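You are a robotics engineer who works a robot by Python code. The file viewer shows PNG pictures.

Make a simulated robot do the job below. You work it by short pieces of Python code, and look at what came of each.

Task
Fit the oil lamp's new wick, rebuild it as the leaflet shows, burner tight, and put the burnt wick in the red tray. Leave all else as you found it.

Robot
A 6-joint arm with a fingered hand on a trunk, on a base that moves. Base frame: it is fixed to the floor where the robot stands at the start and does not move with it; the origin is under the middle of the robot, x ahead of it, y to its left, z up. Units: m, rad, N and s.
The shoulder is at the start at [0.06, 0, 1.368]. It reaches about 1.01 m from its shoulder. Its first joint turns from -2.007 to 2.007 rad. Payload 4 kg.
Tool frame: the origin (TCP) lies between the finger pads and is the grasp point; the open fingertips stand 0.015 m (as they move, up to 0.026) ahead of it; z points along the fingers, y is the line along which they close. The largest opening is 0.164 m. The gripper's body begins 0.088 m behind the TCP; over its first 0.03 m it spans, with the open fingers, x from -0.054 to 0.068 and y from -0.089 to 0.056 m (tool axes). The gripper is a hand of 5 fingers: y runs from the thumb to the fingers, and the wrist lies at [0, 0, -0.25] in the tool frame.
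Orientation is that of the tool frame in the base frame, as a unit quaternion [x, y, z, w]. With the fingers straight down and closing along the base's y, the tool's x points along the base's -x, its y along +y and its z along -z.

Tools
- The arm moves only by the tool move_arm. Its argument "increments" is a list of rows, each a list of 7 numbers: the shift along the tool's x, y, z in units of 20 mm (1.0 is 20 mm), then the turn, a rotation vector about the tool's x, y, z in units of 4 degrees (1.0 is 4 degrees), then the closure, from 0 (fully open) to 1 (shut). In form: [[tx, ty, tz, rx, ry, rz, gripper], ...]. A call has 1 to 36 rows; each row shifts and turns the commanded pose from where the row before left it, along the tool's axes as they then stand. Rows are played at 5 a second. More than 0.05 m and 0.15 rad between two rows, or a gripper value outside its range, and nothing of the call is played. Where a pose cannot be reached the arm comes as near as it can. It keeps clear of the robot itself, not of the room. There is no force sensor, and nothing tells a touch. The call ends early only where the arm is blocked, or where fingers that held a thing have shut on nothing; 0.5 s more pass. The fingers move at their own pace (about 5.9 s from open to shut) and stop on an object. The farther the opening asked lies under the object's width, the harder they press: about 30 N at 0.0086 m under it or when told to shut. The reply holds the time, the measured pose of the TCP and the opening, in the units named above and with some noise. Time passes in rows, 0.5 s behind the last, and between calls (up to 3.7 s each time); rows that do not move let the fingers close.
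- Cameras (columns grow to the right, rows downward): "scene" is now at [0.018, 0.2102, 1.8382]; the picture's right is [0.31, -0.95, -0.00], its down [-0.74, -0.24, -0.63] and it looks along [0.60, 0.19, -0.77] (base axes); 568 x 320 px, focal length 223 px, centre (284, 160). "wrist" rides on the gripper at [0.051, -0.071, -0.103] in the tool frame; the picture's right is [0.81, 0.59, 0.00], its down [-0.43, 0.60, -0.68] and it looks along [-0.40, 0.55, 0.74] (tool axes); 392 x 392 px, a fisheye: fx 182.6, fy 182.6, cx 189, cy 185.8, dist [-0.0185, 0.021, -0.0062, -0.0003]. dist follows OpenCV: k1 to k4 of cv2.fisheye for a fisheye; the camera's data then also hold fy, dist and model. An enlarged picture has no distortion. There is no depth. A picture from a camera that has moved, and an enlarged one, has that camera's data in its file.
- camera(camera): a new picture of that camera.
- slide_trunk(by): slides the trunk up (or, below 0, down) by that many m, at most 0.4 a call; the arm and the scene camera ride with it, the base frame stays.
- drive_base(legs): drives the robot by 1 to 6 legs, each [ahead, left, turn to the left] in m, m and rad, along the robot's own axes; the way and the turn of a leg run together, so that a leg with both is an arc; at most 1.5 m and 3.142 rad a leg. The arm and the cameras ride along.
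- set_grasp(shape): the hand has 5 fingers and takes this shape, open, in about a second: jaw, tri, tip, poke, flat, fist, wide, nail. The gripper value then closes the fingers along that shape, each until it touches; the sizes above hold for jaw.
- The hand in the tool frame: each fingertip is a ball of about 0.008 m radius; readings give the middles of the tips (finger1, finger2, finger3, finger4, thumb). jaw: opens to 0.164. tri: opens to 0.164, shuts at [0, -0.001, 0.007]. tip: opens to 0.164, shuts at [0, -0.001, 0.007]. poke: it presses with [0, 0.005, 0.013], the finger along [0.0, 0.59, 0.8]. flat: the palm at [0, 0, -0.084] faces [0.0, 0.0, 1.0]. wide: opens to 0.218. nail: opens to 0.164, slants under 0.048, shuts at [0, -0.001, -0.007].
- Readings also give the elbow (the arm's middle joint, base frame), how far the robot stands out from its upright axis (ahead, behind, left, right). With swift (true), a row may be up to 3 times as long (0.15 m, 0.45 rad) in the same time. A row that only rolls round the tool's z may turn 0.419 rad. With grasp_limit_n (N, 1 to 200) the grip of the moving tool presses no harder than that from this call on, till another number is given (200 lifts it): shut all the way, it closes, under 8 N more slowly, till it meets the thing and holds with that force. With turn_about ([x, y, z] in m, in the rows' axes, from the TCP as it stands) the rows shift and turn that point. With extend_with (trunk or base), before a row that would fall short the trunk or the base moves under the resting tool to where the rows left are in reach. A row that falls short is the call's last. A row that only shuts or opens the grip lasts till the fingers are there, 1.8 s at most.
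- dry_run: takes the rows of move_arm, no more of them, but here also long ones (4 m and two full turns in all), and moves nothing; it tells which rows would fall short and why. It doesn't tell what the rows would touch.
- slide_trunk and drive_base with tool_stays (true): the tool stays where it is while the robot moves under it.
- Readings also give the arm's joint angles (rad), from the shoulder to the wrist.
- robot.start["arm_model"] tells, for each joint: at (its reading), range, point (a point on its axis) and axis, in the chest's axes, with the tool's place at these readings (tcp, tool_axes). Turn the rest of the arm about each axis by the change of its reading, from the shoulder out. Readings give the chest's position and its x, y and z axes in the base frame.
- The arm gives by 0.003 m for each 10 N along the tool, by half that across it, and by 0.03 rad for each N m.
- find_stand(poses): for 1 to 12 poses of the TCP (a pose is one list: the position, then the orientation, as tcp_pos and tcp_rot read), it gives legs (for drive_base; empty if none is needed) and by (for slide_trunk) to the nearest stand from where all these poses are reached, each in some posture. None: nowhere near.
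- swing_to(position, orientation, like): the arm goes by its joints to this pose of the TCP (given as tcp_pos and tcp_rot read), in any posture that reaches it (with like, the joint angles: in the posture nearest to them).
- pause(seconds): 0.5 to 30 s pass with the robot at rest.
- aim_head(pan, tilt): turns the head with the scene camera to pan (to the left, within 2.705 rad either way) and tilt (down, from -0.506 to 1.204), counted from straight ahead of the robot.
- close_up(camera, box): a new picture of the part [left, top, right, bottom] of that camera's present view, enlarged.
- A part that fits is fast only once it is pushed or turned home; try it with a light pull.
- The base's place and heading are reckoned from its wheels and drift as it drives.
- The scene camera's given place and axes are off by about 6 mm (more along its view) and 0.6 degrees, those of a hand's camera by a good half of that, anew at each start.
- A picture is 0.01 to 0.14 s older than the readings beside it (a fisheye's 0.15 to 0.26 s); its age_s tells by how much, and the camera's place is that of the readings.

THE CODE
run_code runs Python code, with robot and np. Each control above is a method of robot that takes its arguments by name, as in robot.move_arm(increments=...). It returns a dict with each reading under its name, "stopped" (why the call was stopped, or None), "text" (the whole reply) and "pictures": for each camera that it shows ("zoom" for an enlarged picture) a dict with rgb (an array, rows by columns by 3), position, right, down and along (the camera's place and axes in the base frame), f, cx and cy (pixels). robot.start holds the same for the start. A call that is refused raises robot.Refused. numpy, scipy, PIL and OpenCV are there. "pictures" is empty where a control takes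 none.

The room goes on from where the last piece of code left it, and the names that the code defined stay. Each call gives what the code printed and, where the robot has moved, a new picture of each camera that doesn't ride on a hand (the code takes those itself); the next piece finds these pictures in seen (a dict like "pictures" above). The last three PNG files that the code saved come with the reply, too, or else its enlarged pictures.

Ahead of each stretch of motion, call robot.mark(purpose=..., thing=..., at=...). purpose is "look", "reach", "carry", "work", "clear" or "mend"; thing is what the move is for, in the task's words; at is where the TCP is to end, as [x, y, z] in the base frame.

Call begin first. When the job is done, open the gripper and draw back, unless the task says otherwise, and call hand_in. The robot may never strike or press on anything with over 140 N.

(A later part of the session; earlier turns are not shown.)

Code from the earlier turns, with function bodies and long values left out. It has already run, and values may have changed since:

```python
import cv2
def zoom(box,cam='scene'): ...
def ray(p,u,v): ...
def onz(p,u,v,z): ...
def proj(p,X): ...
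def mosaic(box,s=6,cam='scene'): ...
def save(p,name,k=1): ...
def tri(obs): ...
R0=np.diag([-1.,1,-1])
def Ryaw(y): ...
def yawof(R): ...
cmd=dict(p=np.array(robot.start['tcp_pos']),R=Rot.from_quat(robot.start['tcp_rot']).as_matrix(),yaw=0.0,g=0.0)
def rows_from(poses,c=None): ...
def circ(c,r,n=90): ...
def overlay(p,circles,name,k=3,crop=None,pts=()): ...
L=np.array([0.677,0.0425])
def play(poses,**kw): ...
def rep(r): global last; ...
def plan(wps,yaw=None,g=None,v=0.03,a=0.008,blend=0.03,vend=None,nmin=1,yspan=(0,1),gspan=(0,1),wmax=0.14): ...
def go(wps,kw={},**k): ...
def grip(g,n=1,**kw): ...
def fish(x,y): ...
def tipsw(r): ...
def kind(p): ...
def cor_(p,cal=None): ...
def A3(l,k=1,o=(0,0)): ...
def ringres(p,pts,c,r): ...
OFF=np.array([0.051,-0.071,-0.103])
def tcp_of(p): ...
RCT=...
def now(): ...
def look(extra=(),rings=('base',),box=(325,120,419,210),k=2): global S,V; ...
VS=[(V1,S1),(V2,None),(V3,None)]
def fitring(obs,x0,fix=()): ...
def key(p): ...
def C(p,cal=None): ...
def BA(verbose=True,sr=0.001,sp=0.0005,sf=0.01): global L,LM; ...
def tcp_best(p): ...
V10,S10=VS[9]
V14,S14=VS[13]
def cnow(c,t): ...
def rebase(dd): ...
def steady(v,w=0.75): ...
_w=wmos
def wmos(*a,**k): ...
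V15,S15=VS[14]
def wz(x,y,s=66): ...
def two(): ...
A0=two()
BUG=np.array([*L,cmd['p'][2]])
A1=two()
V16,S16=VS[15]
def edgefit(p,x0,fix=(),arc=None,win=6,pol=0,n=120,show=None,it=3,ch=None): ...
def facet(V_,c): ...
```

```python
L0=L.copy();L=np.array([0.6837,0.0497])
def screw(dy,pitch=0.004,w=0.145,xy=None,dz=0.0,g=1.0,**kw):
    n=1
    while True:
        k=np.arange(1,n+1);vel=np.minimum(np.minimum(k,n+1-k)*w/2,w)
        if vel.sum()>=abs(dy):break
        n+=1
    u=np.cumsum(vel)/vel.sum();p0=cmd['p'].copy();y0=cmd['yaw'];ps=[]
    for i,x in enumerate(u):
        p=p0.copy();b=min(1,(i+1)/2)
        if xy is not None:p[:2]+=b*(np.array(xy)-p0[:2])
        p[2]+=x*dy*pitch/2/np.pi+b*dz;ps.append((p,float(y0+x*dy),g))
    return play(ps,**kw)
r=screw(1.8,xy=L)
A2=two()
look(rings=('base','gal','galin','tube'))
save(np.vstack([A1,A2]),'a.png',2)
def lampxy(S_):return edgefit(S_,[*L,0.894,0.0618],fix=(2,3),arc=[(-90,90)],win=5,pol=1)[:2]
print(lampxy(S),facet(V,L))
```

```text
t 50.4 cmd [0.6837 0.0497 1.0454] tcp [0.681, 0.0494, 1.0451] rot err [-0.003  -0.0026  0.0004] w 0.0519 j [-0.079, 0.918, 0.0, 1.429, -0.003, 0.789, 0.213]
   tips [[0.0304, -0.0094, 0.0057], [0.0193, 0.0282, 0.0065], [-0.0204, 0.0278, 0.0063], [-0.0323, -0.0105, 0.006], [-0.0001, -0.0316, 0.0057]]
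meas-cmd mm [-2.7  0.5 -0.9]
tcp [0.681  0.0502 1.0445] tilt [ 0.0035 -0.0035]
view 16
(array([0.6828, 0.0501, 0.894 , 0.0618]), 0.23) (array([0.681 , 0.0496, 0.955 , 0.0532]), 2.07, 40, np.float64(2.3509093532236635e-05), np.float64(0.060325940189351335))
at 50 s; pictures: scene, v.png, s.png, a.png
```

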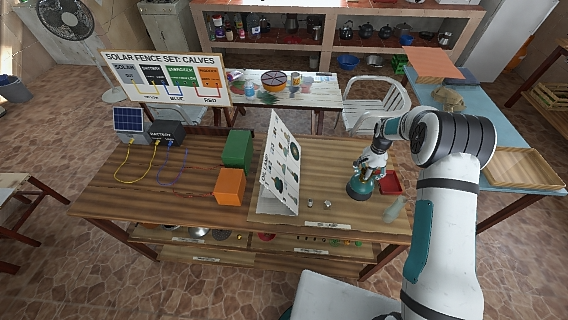

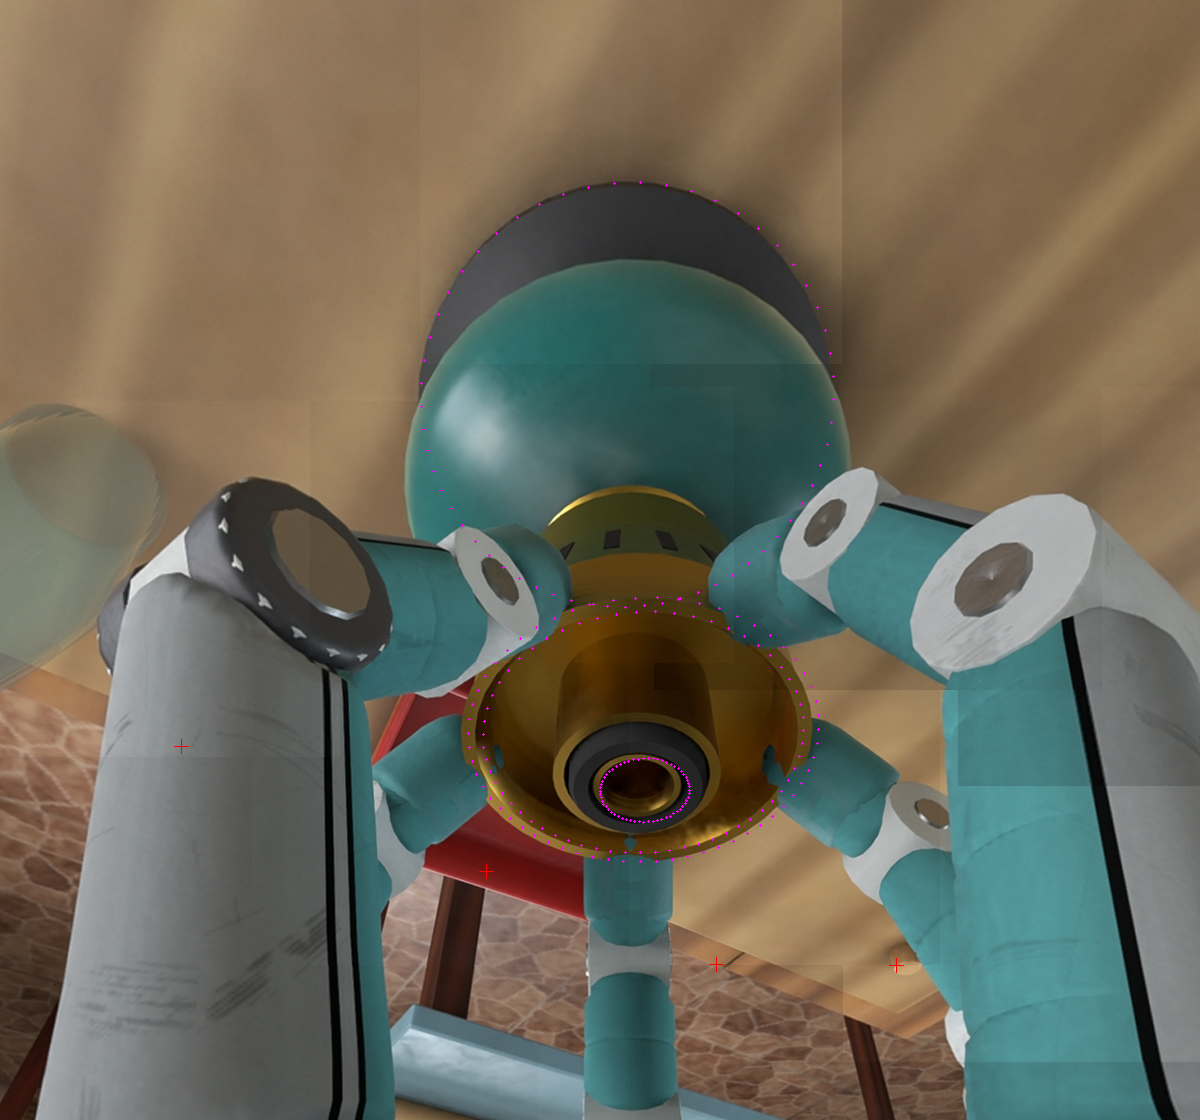

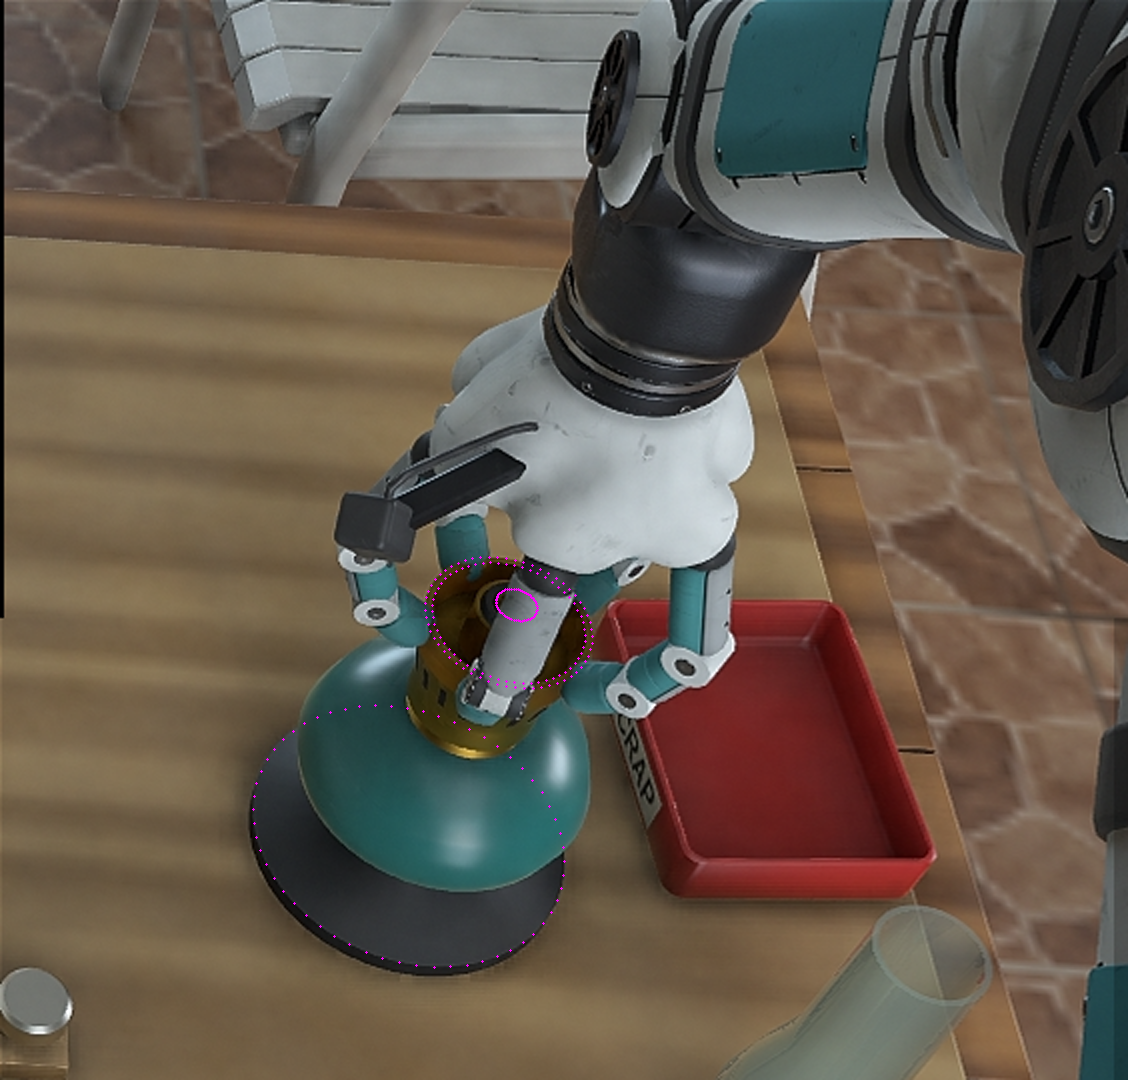

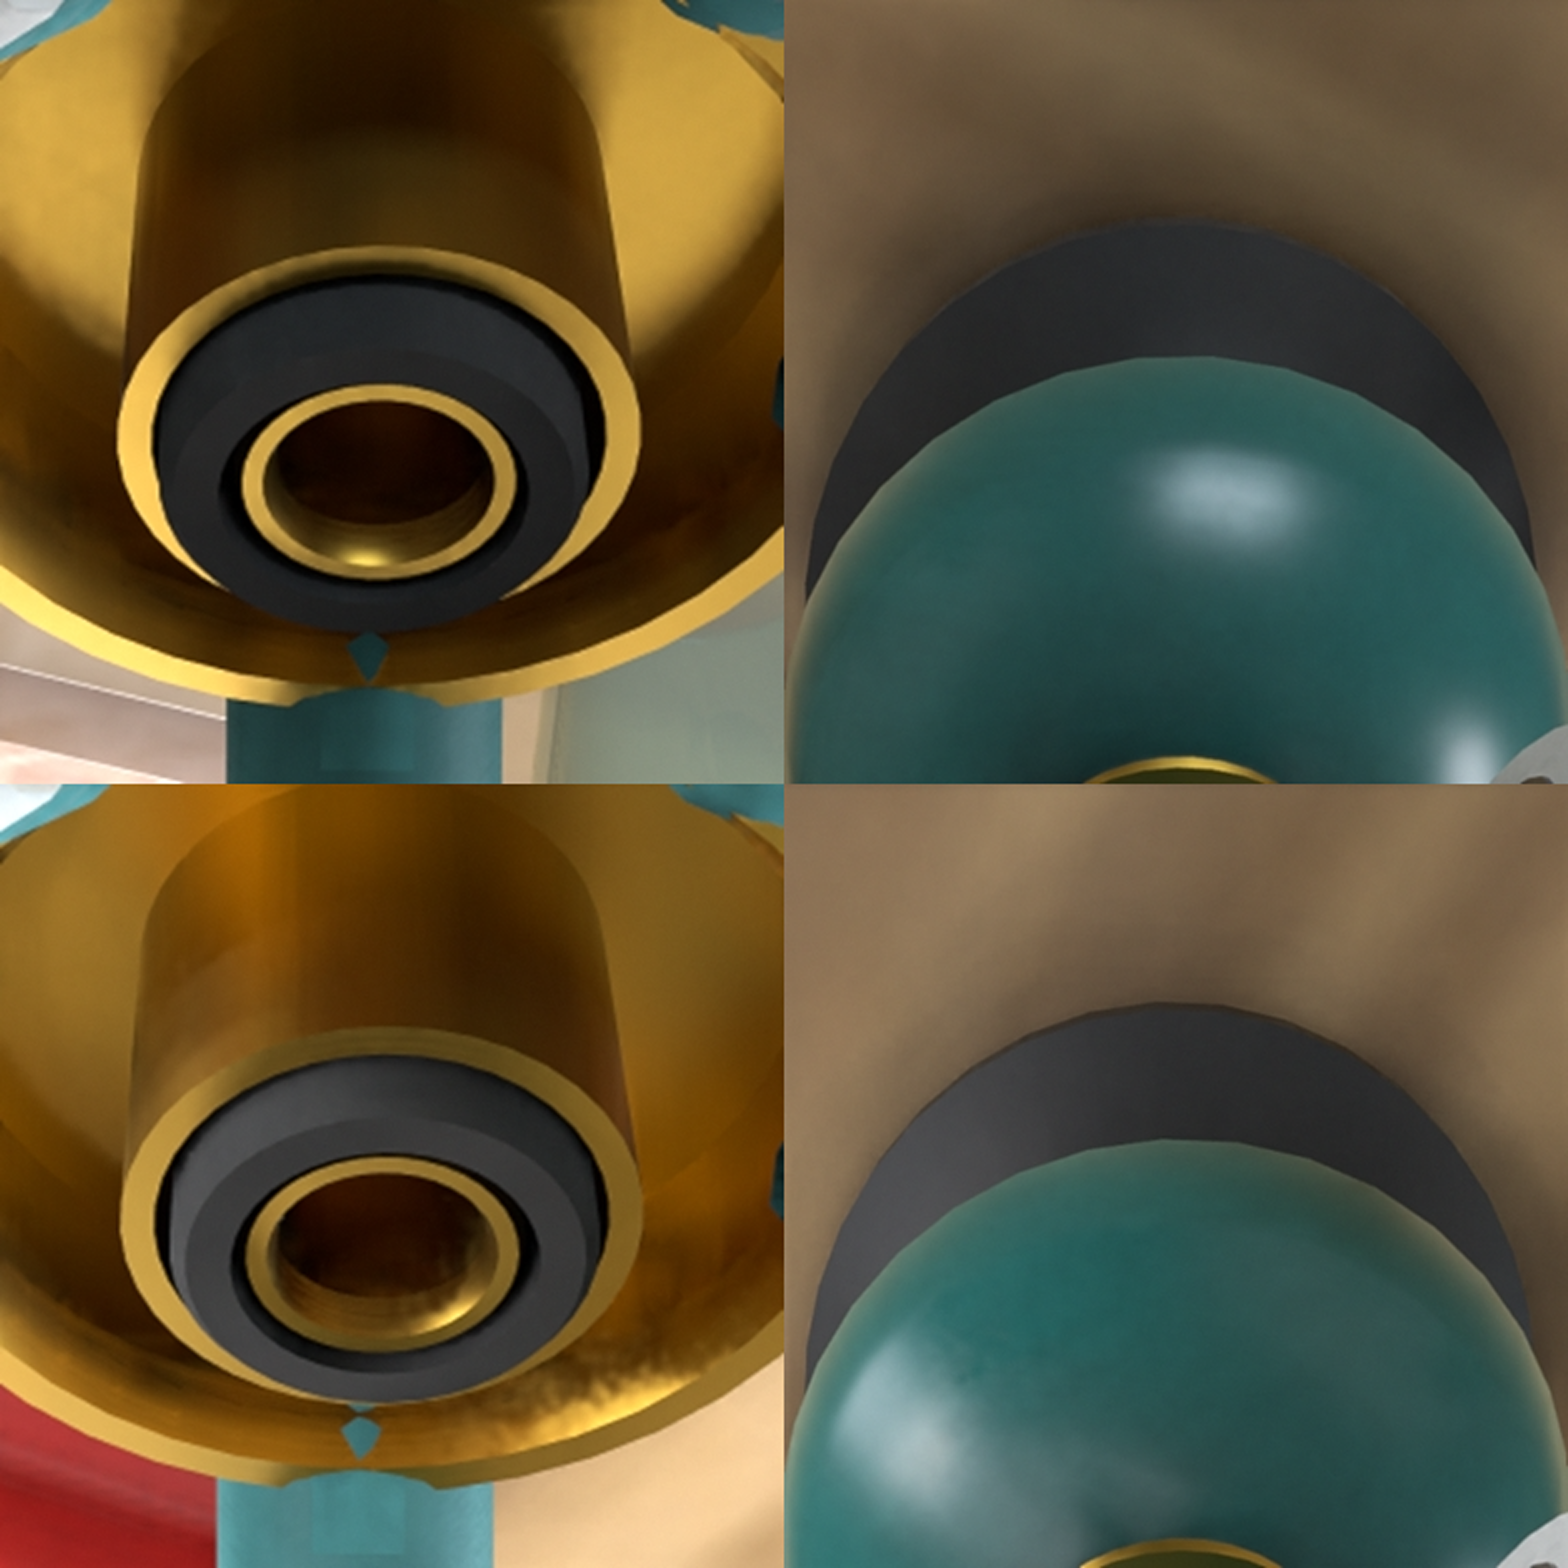

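```python
L=np.array([0.6829,0.0500])
rebase([-0.0022,0.0003,-0.0003])
r=screw(2.95,pitch=0.003,xy=L)
A3=two()
look(rings=('base','gal','galin','tube'))
save(np.vstack([A2,A3]),'a.png',2)
print(lampxy(S),facet(V,L))
```

```text
t 55.2 cmd [0.6829 0.05   1.0466] tcp [0.6859, 0.0479, 1.0456] rot err [0.0005 0.0028 0.0026] w 0.0519 j [-0.077, 0.923, 0.0, 1.414, 0.0, 0.806, -2.745]
   tips [[0.0308, -0.01, 0.0064], [0.0201, 0.0281, 0.0066], [-0.0204, 0.0276, 0.0066], [-0.0323, -0.0105, 0.006], [-0.0001, -0.0316, 0.0057]]
meas-cmd mm [ 1.8 -2.4 -0.4]
tcp [0.6847 0.0476 1.0462] tilt [-0.0036 -0.0031]
view 17
(array([0.6836, 0.0498, 0.894 , 0.0618]), 0.19) (array([0.6828, 0.0492, 0.955 , 0.0557]), 0.45, 40, np.float64(2.7294991088547405e-05), np.float64(-0.061172186565941776))
at 55 s; pictures: scene, v.png, s.png, a.png
```

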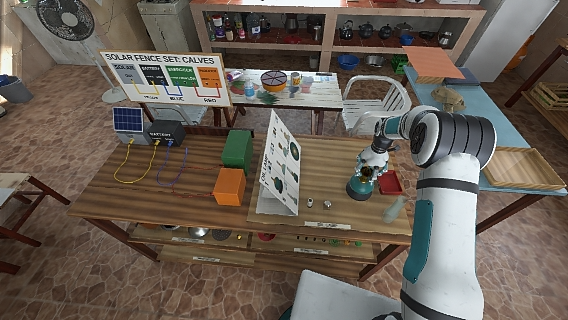

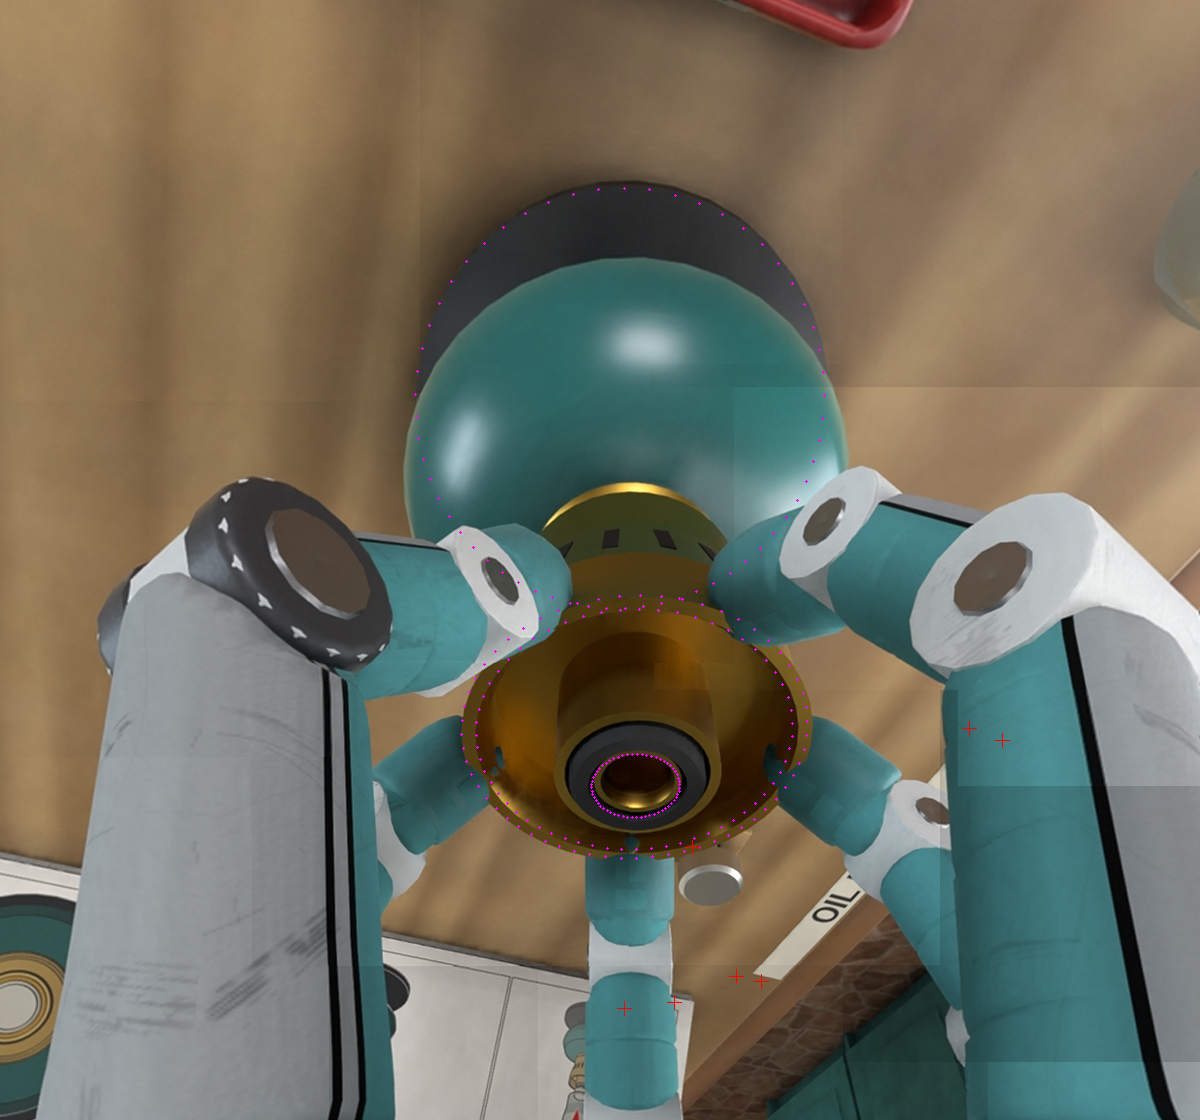

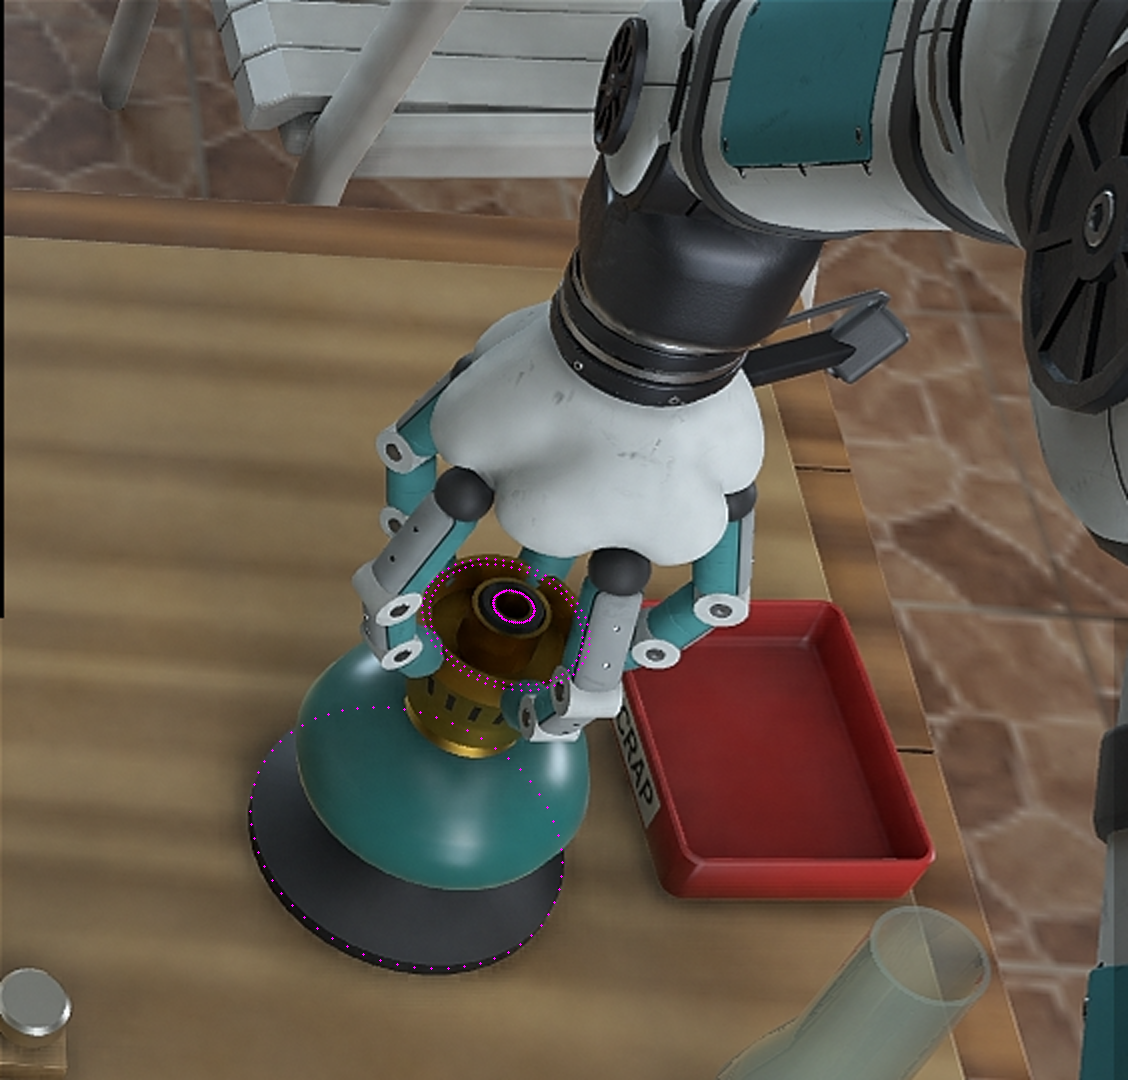

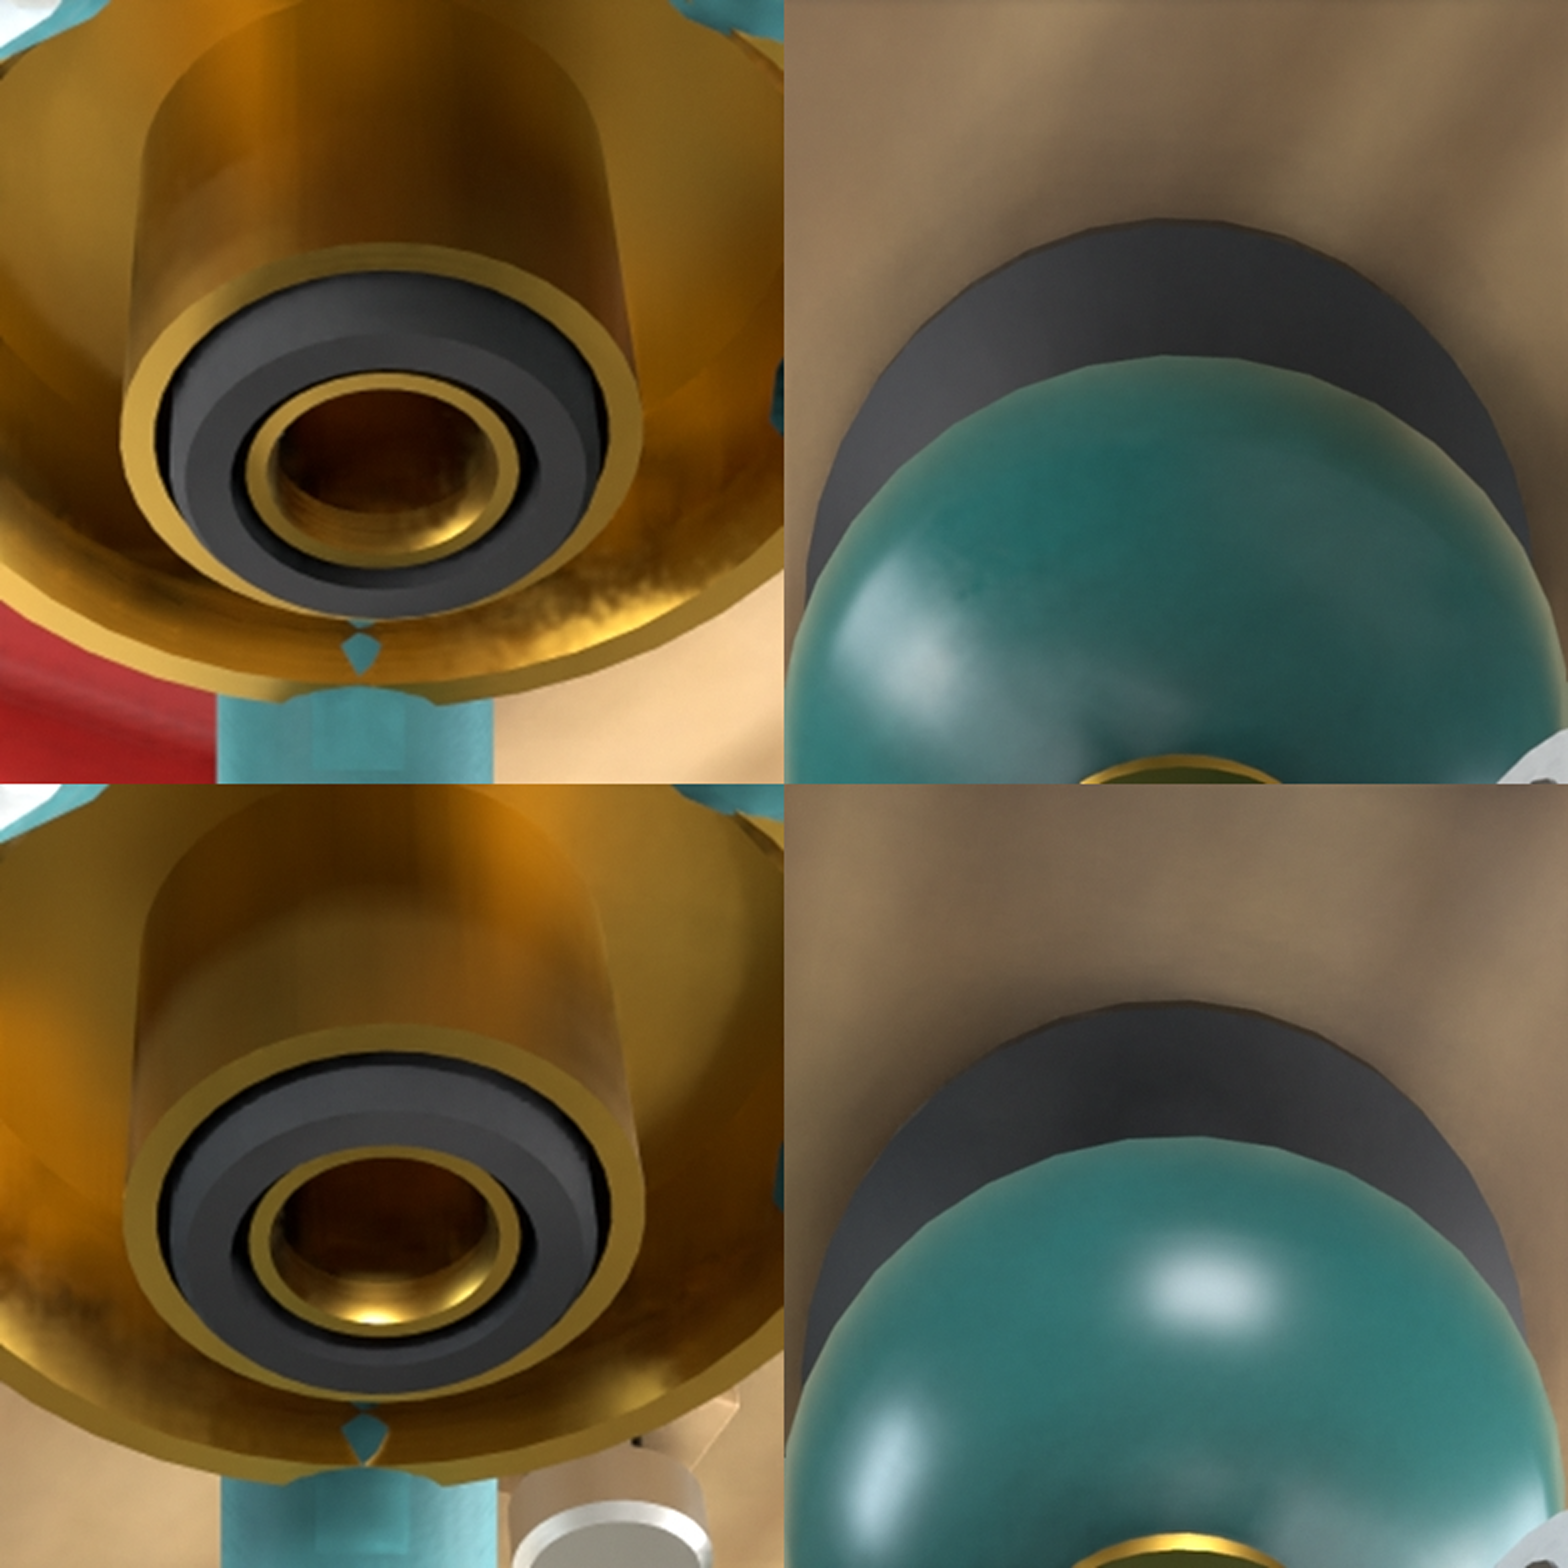

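```python
V17,S17=VS[16];V18,S18=VS[17]
def handview(V_):
    """the same picture, with the TCP at the origin and yaw 0"""
    R=R0@RCT;q=dict(V_);q.pop('_R',None);q.update(position=R0@OFF,right=R[:,0],down=R[:,1],along=R[:,2]);return q
for V_ in(V15,V16,V17,V18):
    h=handview(V_)
    a=edgefit(h,[0,0,0.0052,0.0118],fix=(2,),arc=[(-95,95)],win=9,pol=1,ch=[1,0.5,-1.5],it=5)
    b=edgefit(h,[a[0][0],a[0][1],0.0105,0.0072],fix=(0,1),win=5,pol=-1,ch=[1,0.5,-1.5],it=5)
    c=edgefit(h,[a[0][0],a[0][1],-0.0895,0.0557],fix=(2,3),arc=[(-50,50)],win=8,pol=-1,ch=[-1,1,0.],it=5)
    print(a[0]*1000,a[1],b[0]*1000,b[1],c[0]*1000)
save(np.hstack([s_['rgb'][250:500,115:305] for s_ in(S15,S16,S17,S18)]),'a.png',2)
save(np.hstack([s_['rgb'][470:570,540:740] for s_ in(V15,V16,V17,V18)]),'b.png',2)
```

```text
[-2.2003 -3.3851  5.2     8.038 ] 6.19 [-2.2003 -3.3851 10.6207  6.2875] 3.69 [ -2.6247  -3.5588 -89.5     55.7   ]
[-4.6851 -3.6601  5.2     7.9652] 6.96 [-4.6851 -3.6601  9.0033  6.6904] 3.59 [ -4.2586  -5.6109 -89.5     55.7   ]
[ 2.331   3.8927  5.2    12.1961] 0.38 [2.331  3.8927 8.1028 6.7685] 3.66 [  1.6265   2.097  -89.5     55.7   ]
[ 3.7562  3.9098  5.2    13.6973] 6.31 [ 3.7562  3.9098 11.2566  6.5611] 3.52 [  1.1344   1.7923 -89.5     55.7   ]
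at 55 s; pictures: a.png, b.png
```

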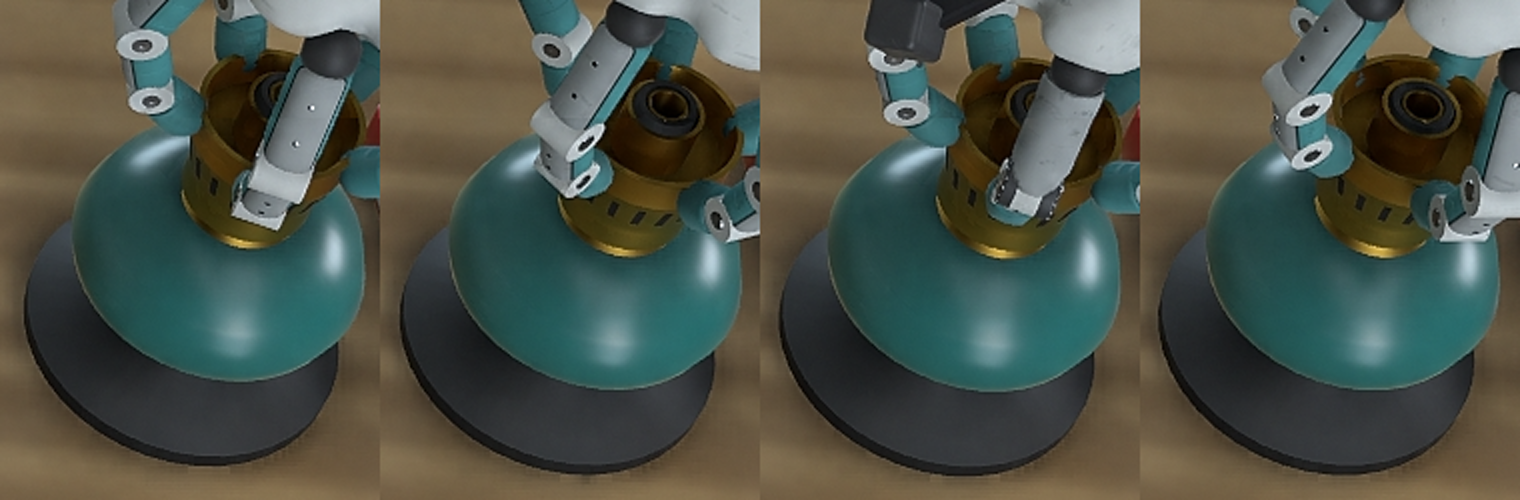

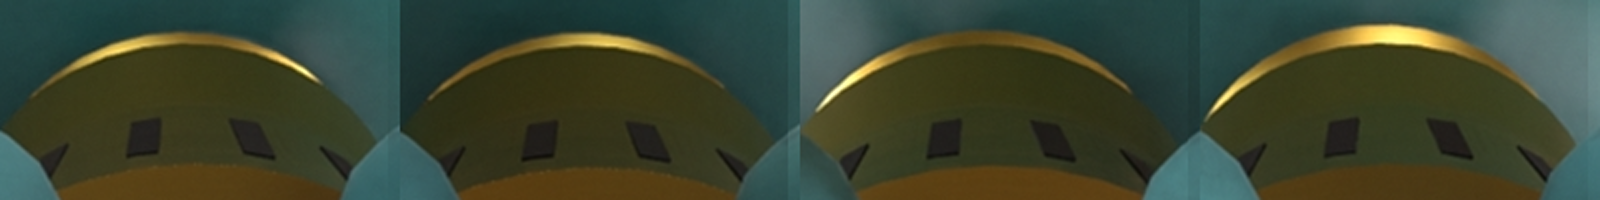

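```python
rebase([0.0012,-0.0008,0])
r=go([cmd['p']+[0,0,0.003]],v=0.0015,a=0.001)
A4=two()
look(rings=('base','gal','galin','tube'))
save(np.vstack([A3,A4]),'a.png',2)
save(np.hstack([s_['rgb'][470:570,540:740] for s_ in(V17,V18,V)]),'v.png',2)
print(lampxy(S),facet(V,L))
```

```text
t 56.2 cmd [0.6841 0.0492 1.0496] tcp [0.6838, 0.049, 1.0457] rot err [0.0016 0.0012 0.0026] w 0.0519 j [-0.077, 0.916, 0.0, 1.422, 0.002, 0.801, -2.747]
   tips [[0.0303, -0.0088, 0.0061], [0.0201, 0.0281, 0.0066], [-0.0204, 0.0276, 0.0066], [-0.0323, -0.0105, 0.006], [-0.0001, -0.0316, 0.0057]]
meas-cmd mm [ 0.1 -0.3 -4. ]
tcp [0.6842 0.0489 1.0455] tilt [-0.0007 -0.0007]
view 18
(array([0.6832, 0.0508, 0.894 , 0.0618]), 0.25) (array([0.6827, 0.0502, 0.955 , 0.0556]), 0.49, 40, np.float64(3.475365007719186e-05), np.float64(0.07110231400850422))
at 56 s; pictures: scene, s.png, a.png, v.png
```

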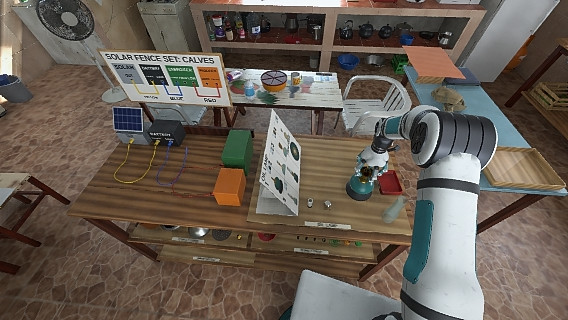

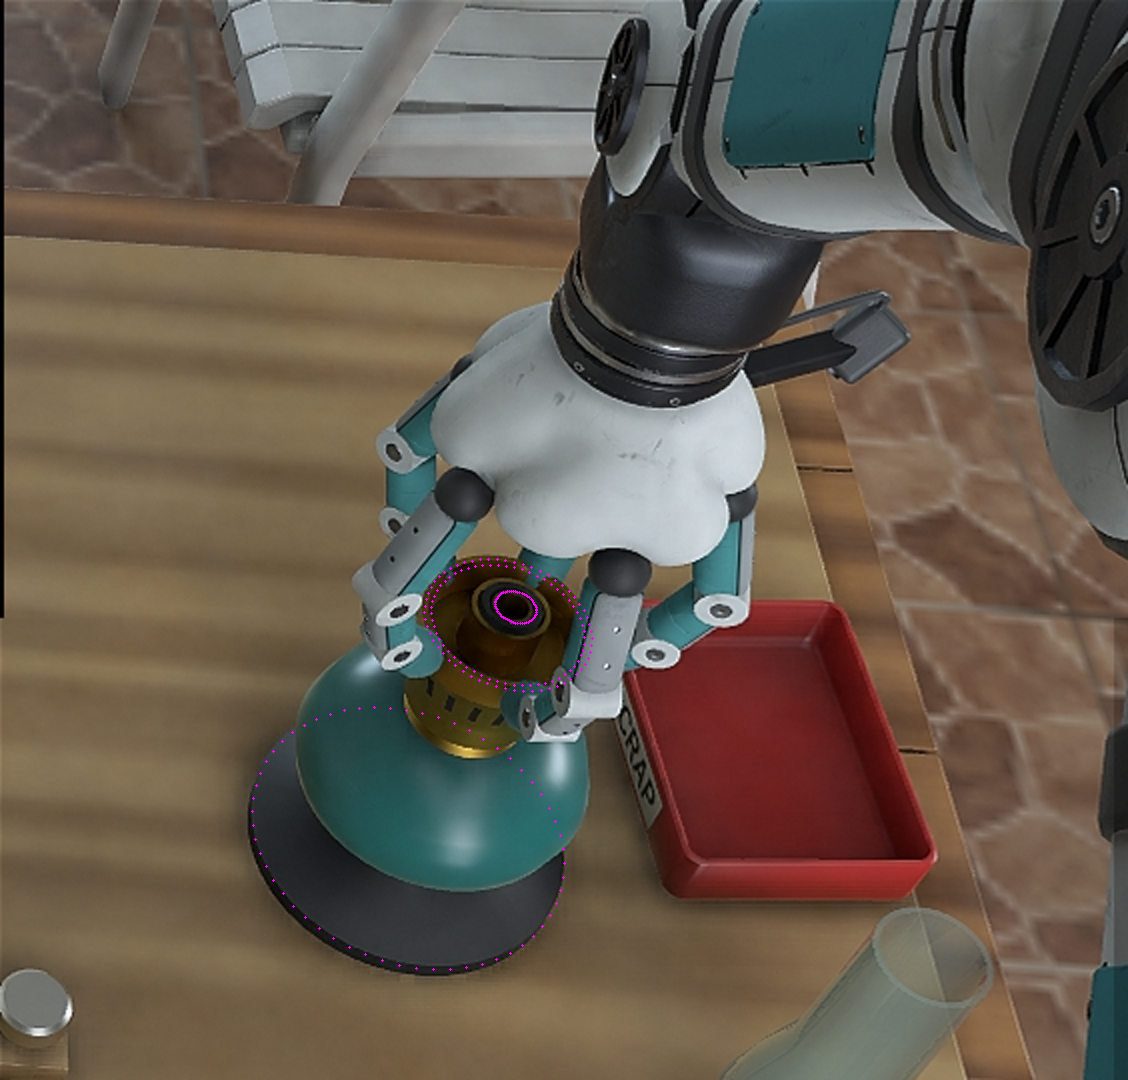

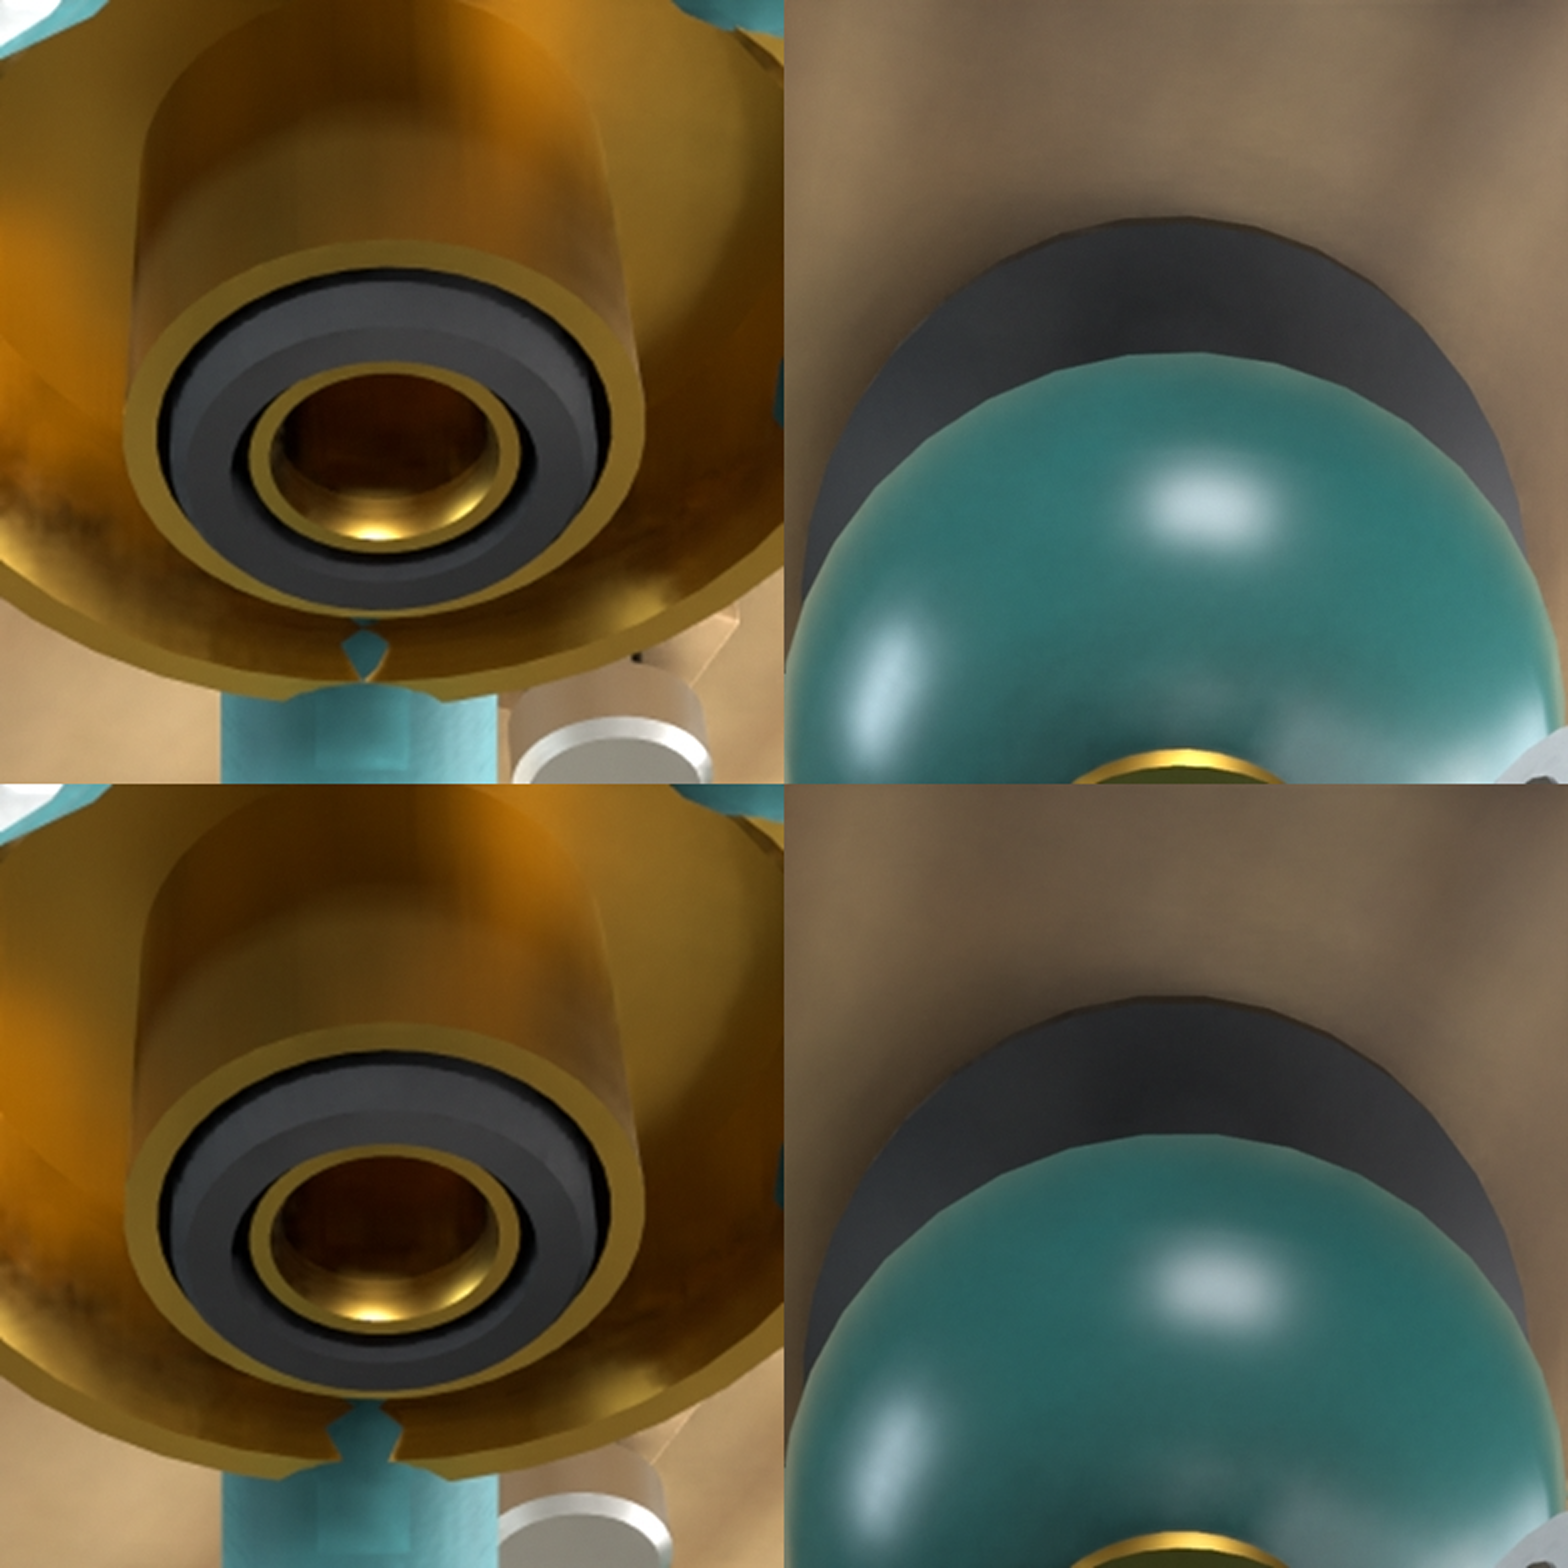

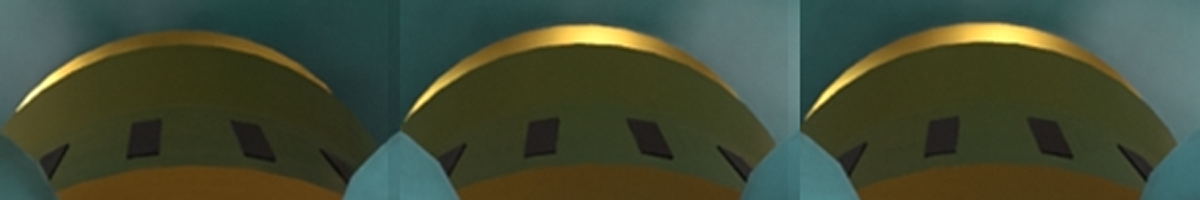

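```python
p=cmd['p']+[0,0,-0.0035]
r=play([(p,cmd['yaw'],1.0),(p,cmd['yaw'],0.53)])
r=screw(-5.5,pitch=0,w=0.41,g=0.53)
look(rings=('base','gal','galin','tube'))
print(lampxy(S),facet(V,L))
```

```text
t 58.1 cmd [0.6841 0.0492 1.0461] tcp [0.6838, 0.0484, 1.0489] rot err [ 0.0007 -0.0044 -0.0002] w 0.0792 j [-0.077, 0.916, 0.0, 1.417, 0.002, 0.803, -2.745]
   tips [[0.0441, -0.0131, 0.0063], [0.0267, 0.0368, 0.0064], [-0.0271, 0.0386, 0.0069], [-0.0442, -0.0146, 0.0062], [0.0006, -0.0471, 0.0063]]
t 61.5 cmd [0.6841 0.0492 1.0461] tcp [0.6837, 0.0489, 1.0474] rot err [-0.0045  0.0004  0.0001] w 0.0792 j [-0.079, 0.922, 0.0, 1.414, -0.002, 0.806, 2.759]
   tips [[0.0441, -0.0131, 0.0063], [0.0267, 0.0368, 0.0064], [-0.0271, 0.0386, 0.0069], [-0.0442, -0.0146, 0.0062], [0.0006, -0.0471, 0.0063]]
meas-cmd mm [ 0.1 -0.1  1.4]
tcp [0.6841 0.0492 1.0465] tilt [ 0.0014 -0.0013]
view 19
(array([0.6841, 0.05  , 0.894 , 0.0618]), 0.48) (array([0.6836, 0.049 , 0.955 , 0.0551]), 0.77, 40, np.float64(2.7845135753270023e-05), np.float64(0.006072465323095657))
at 62 s; pictures: scene, v.png, s.png
```

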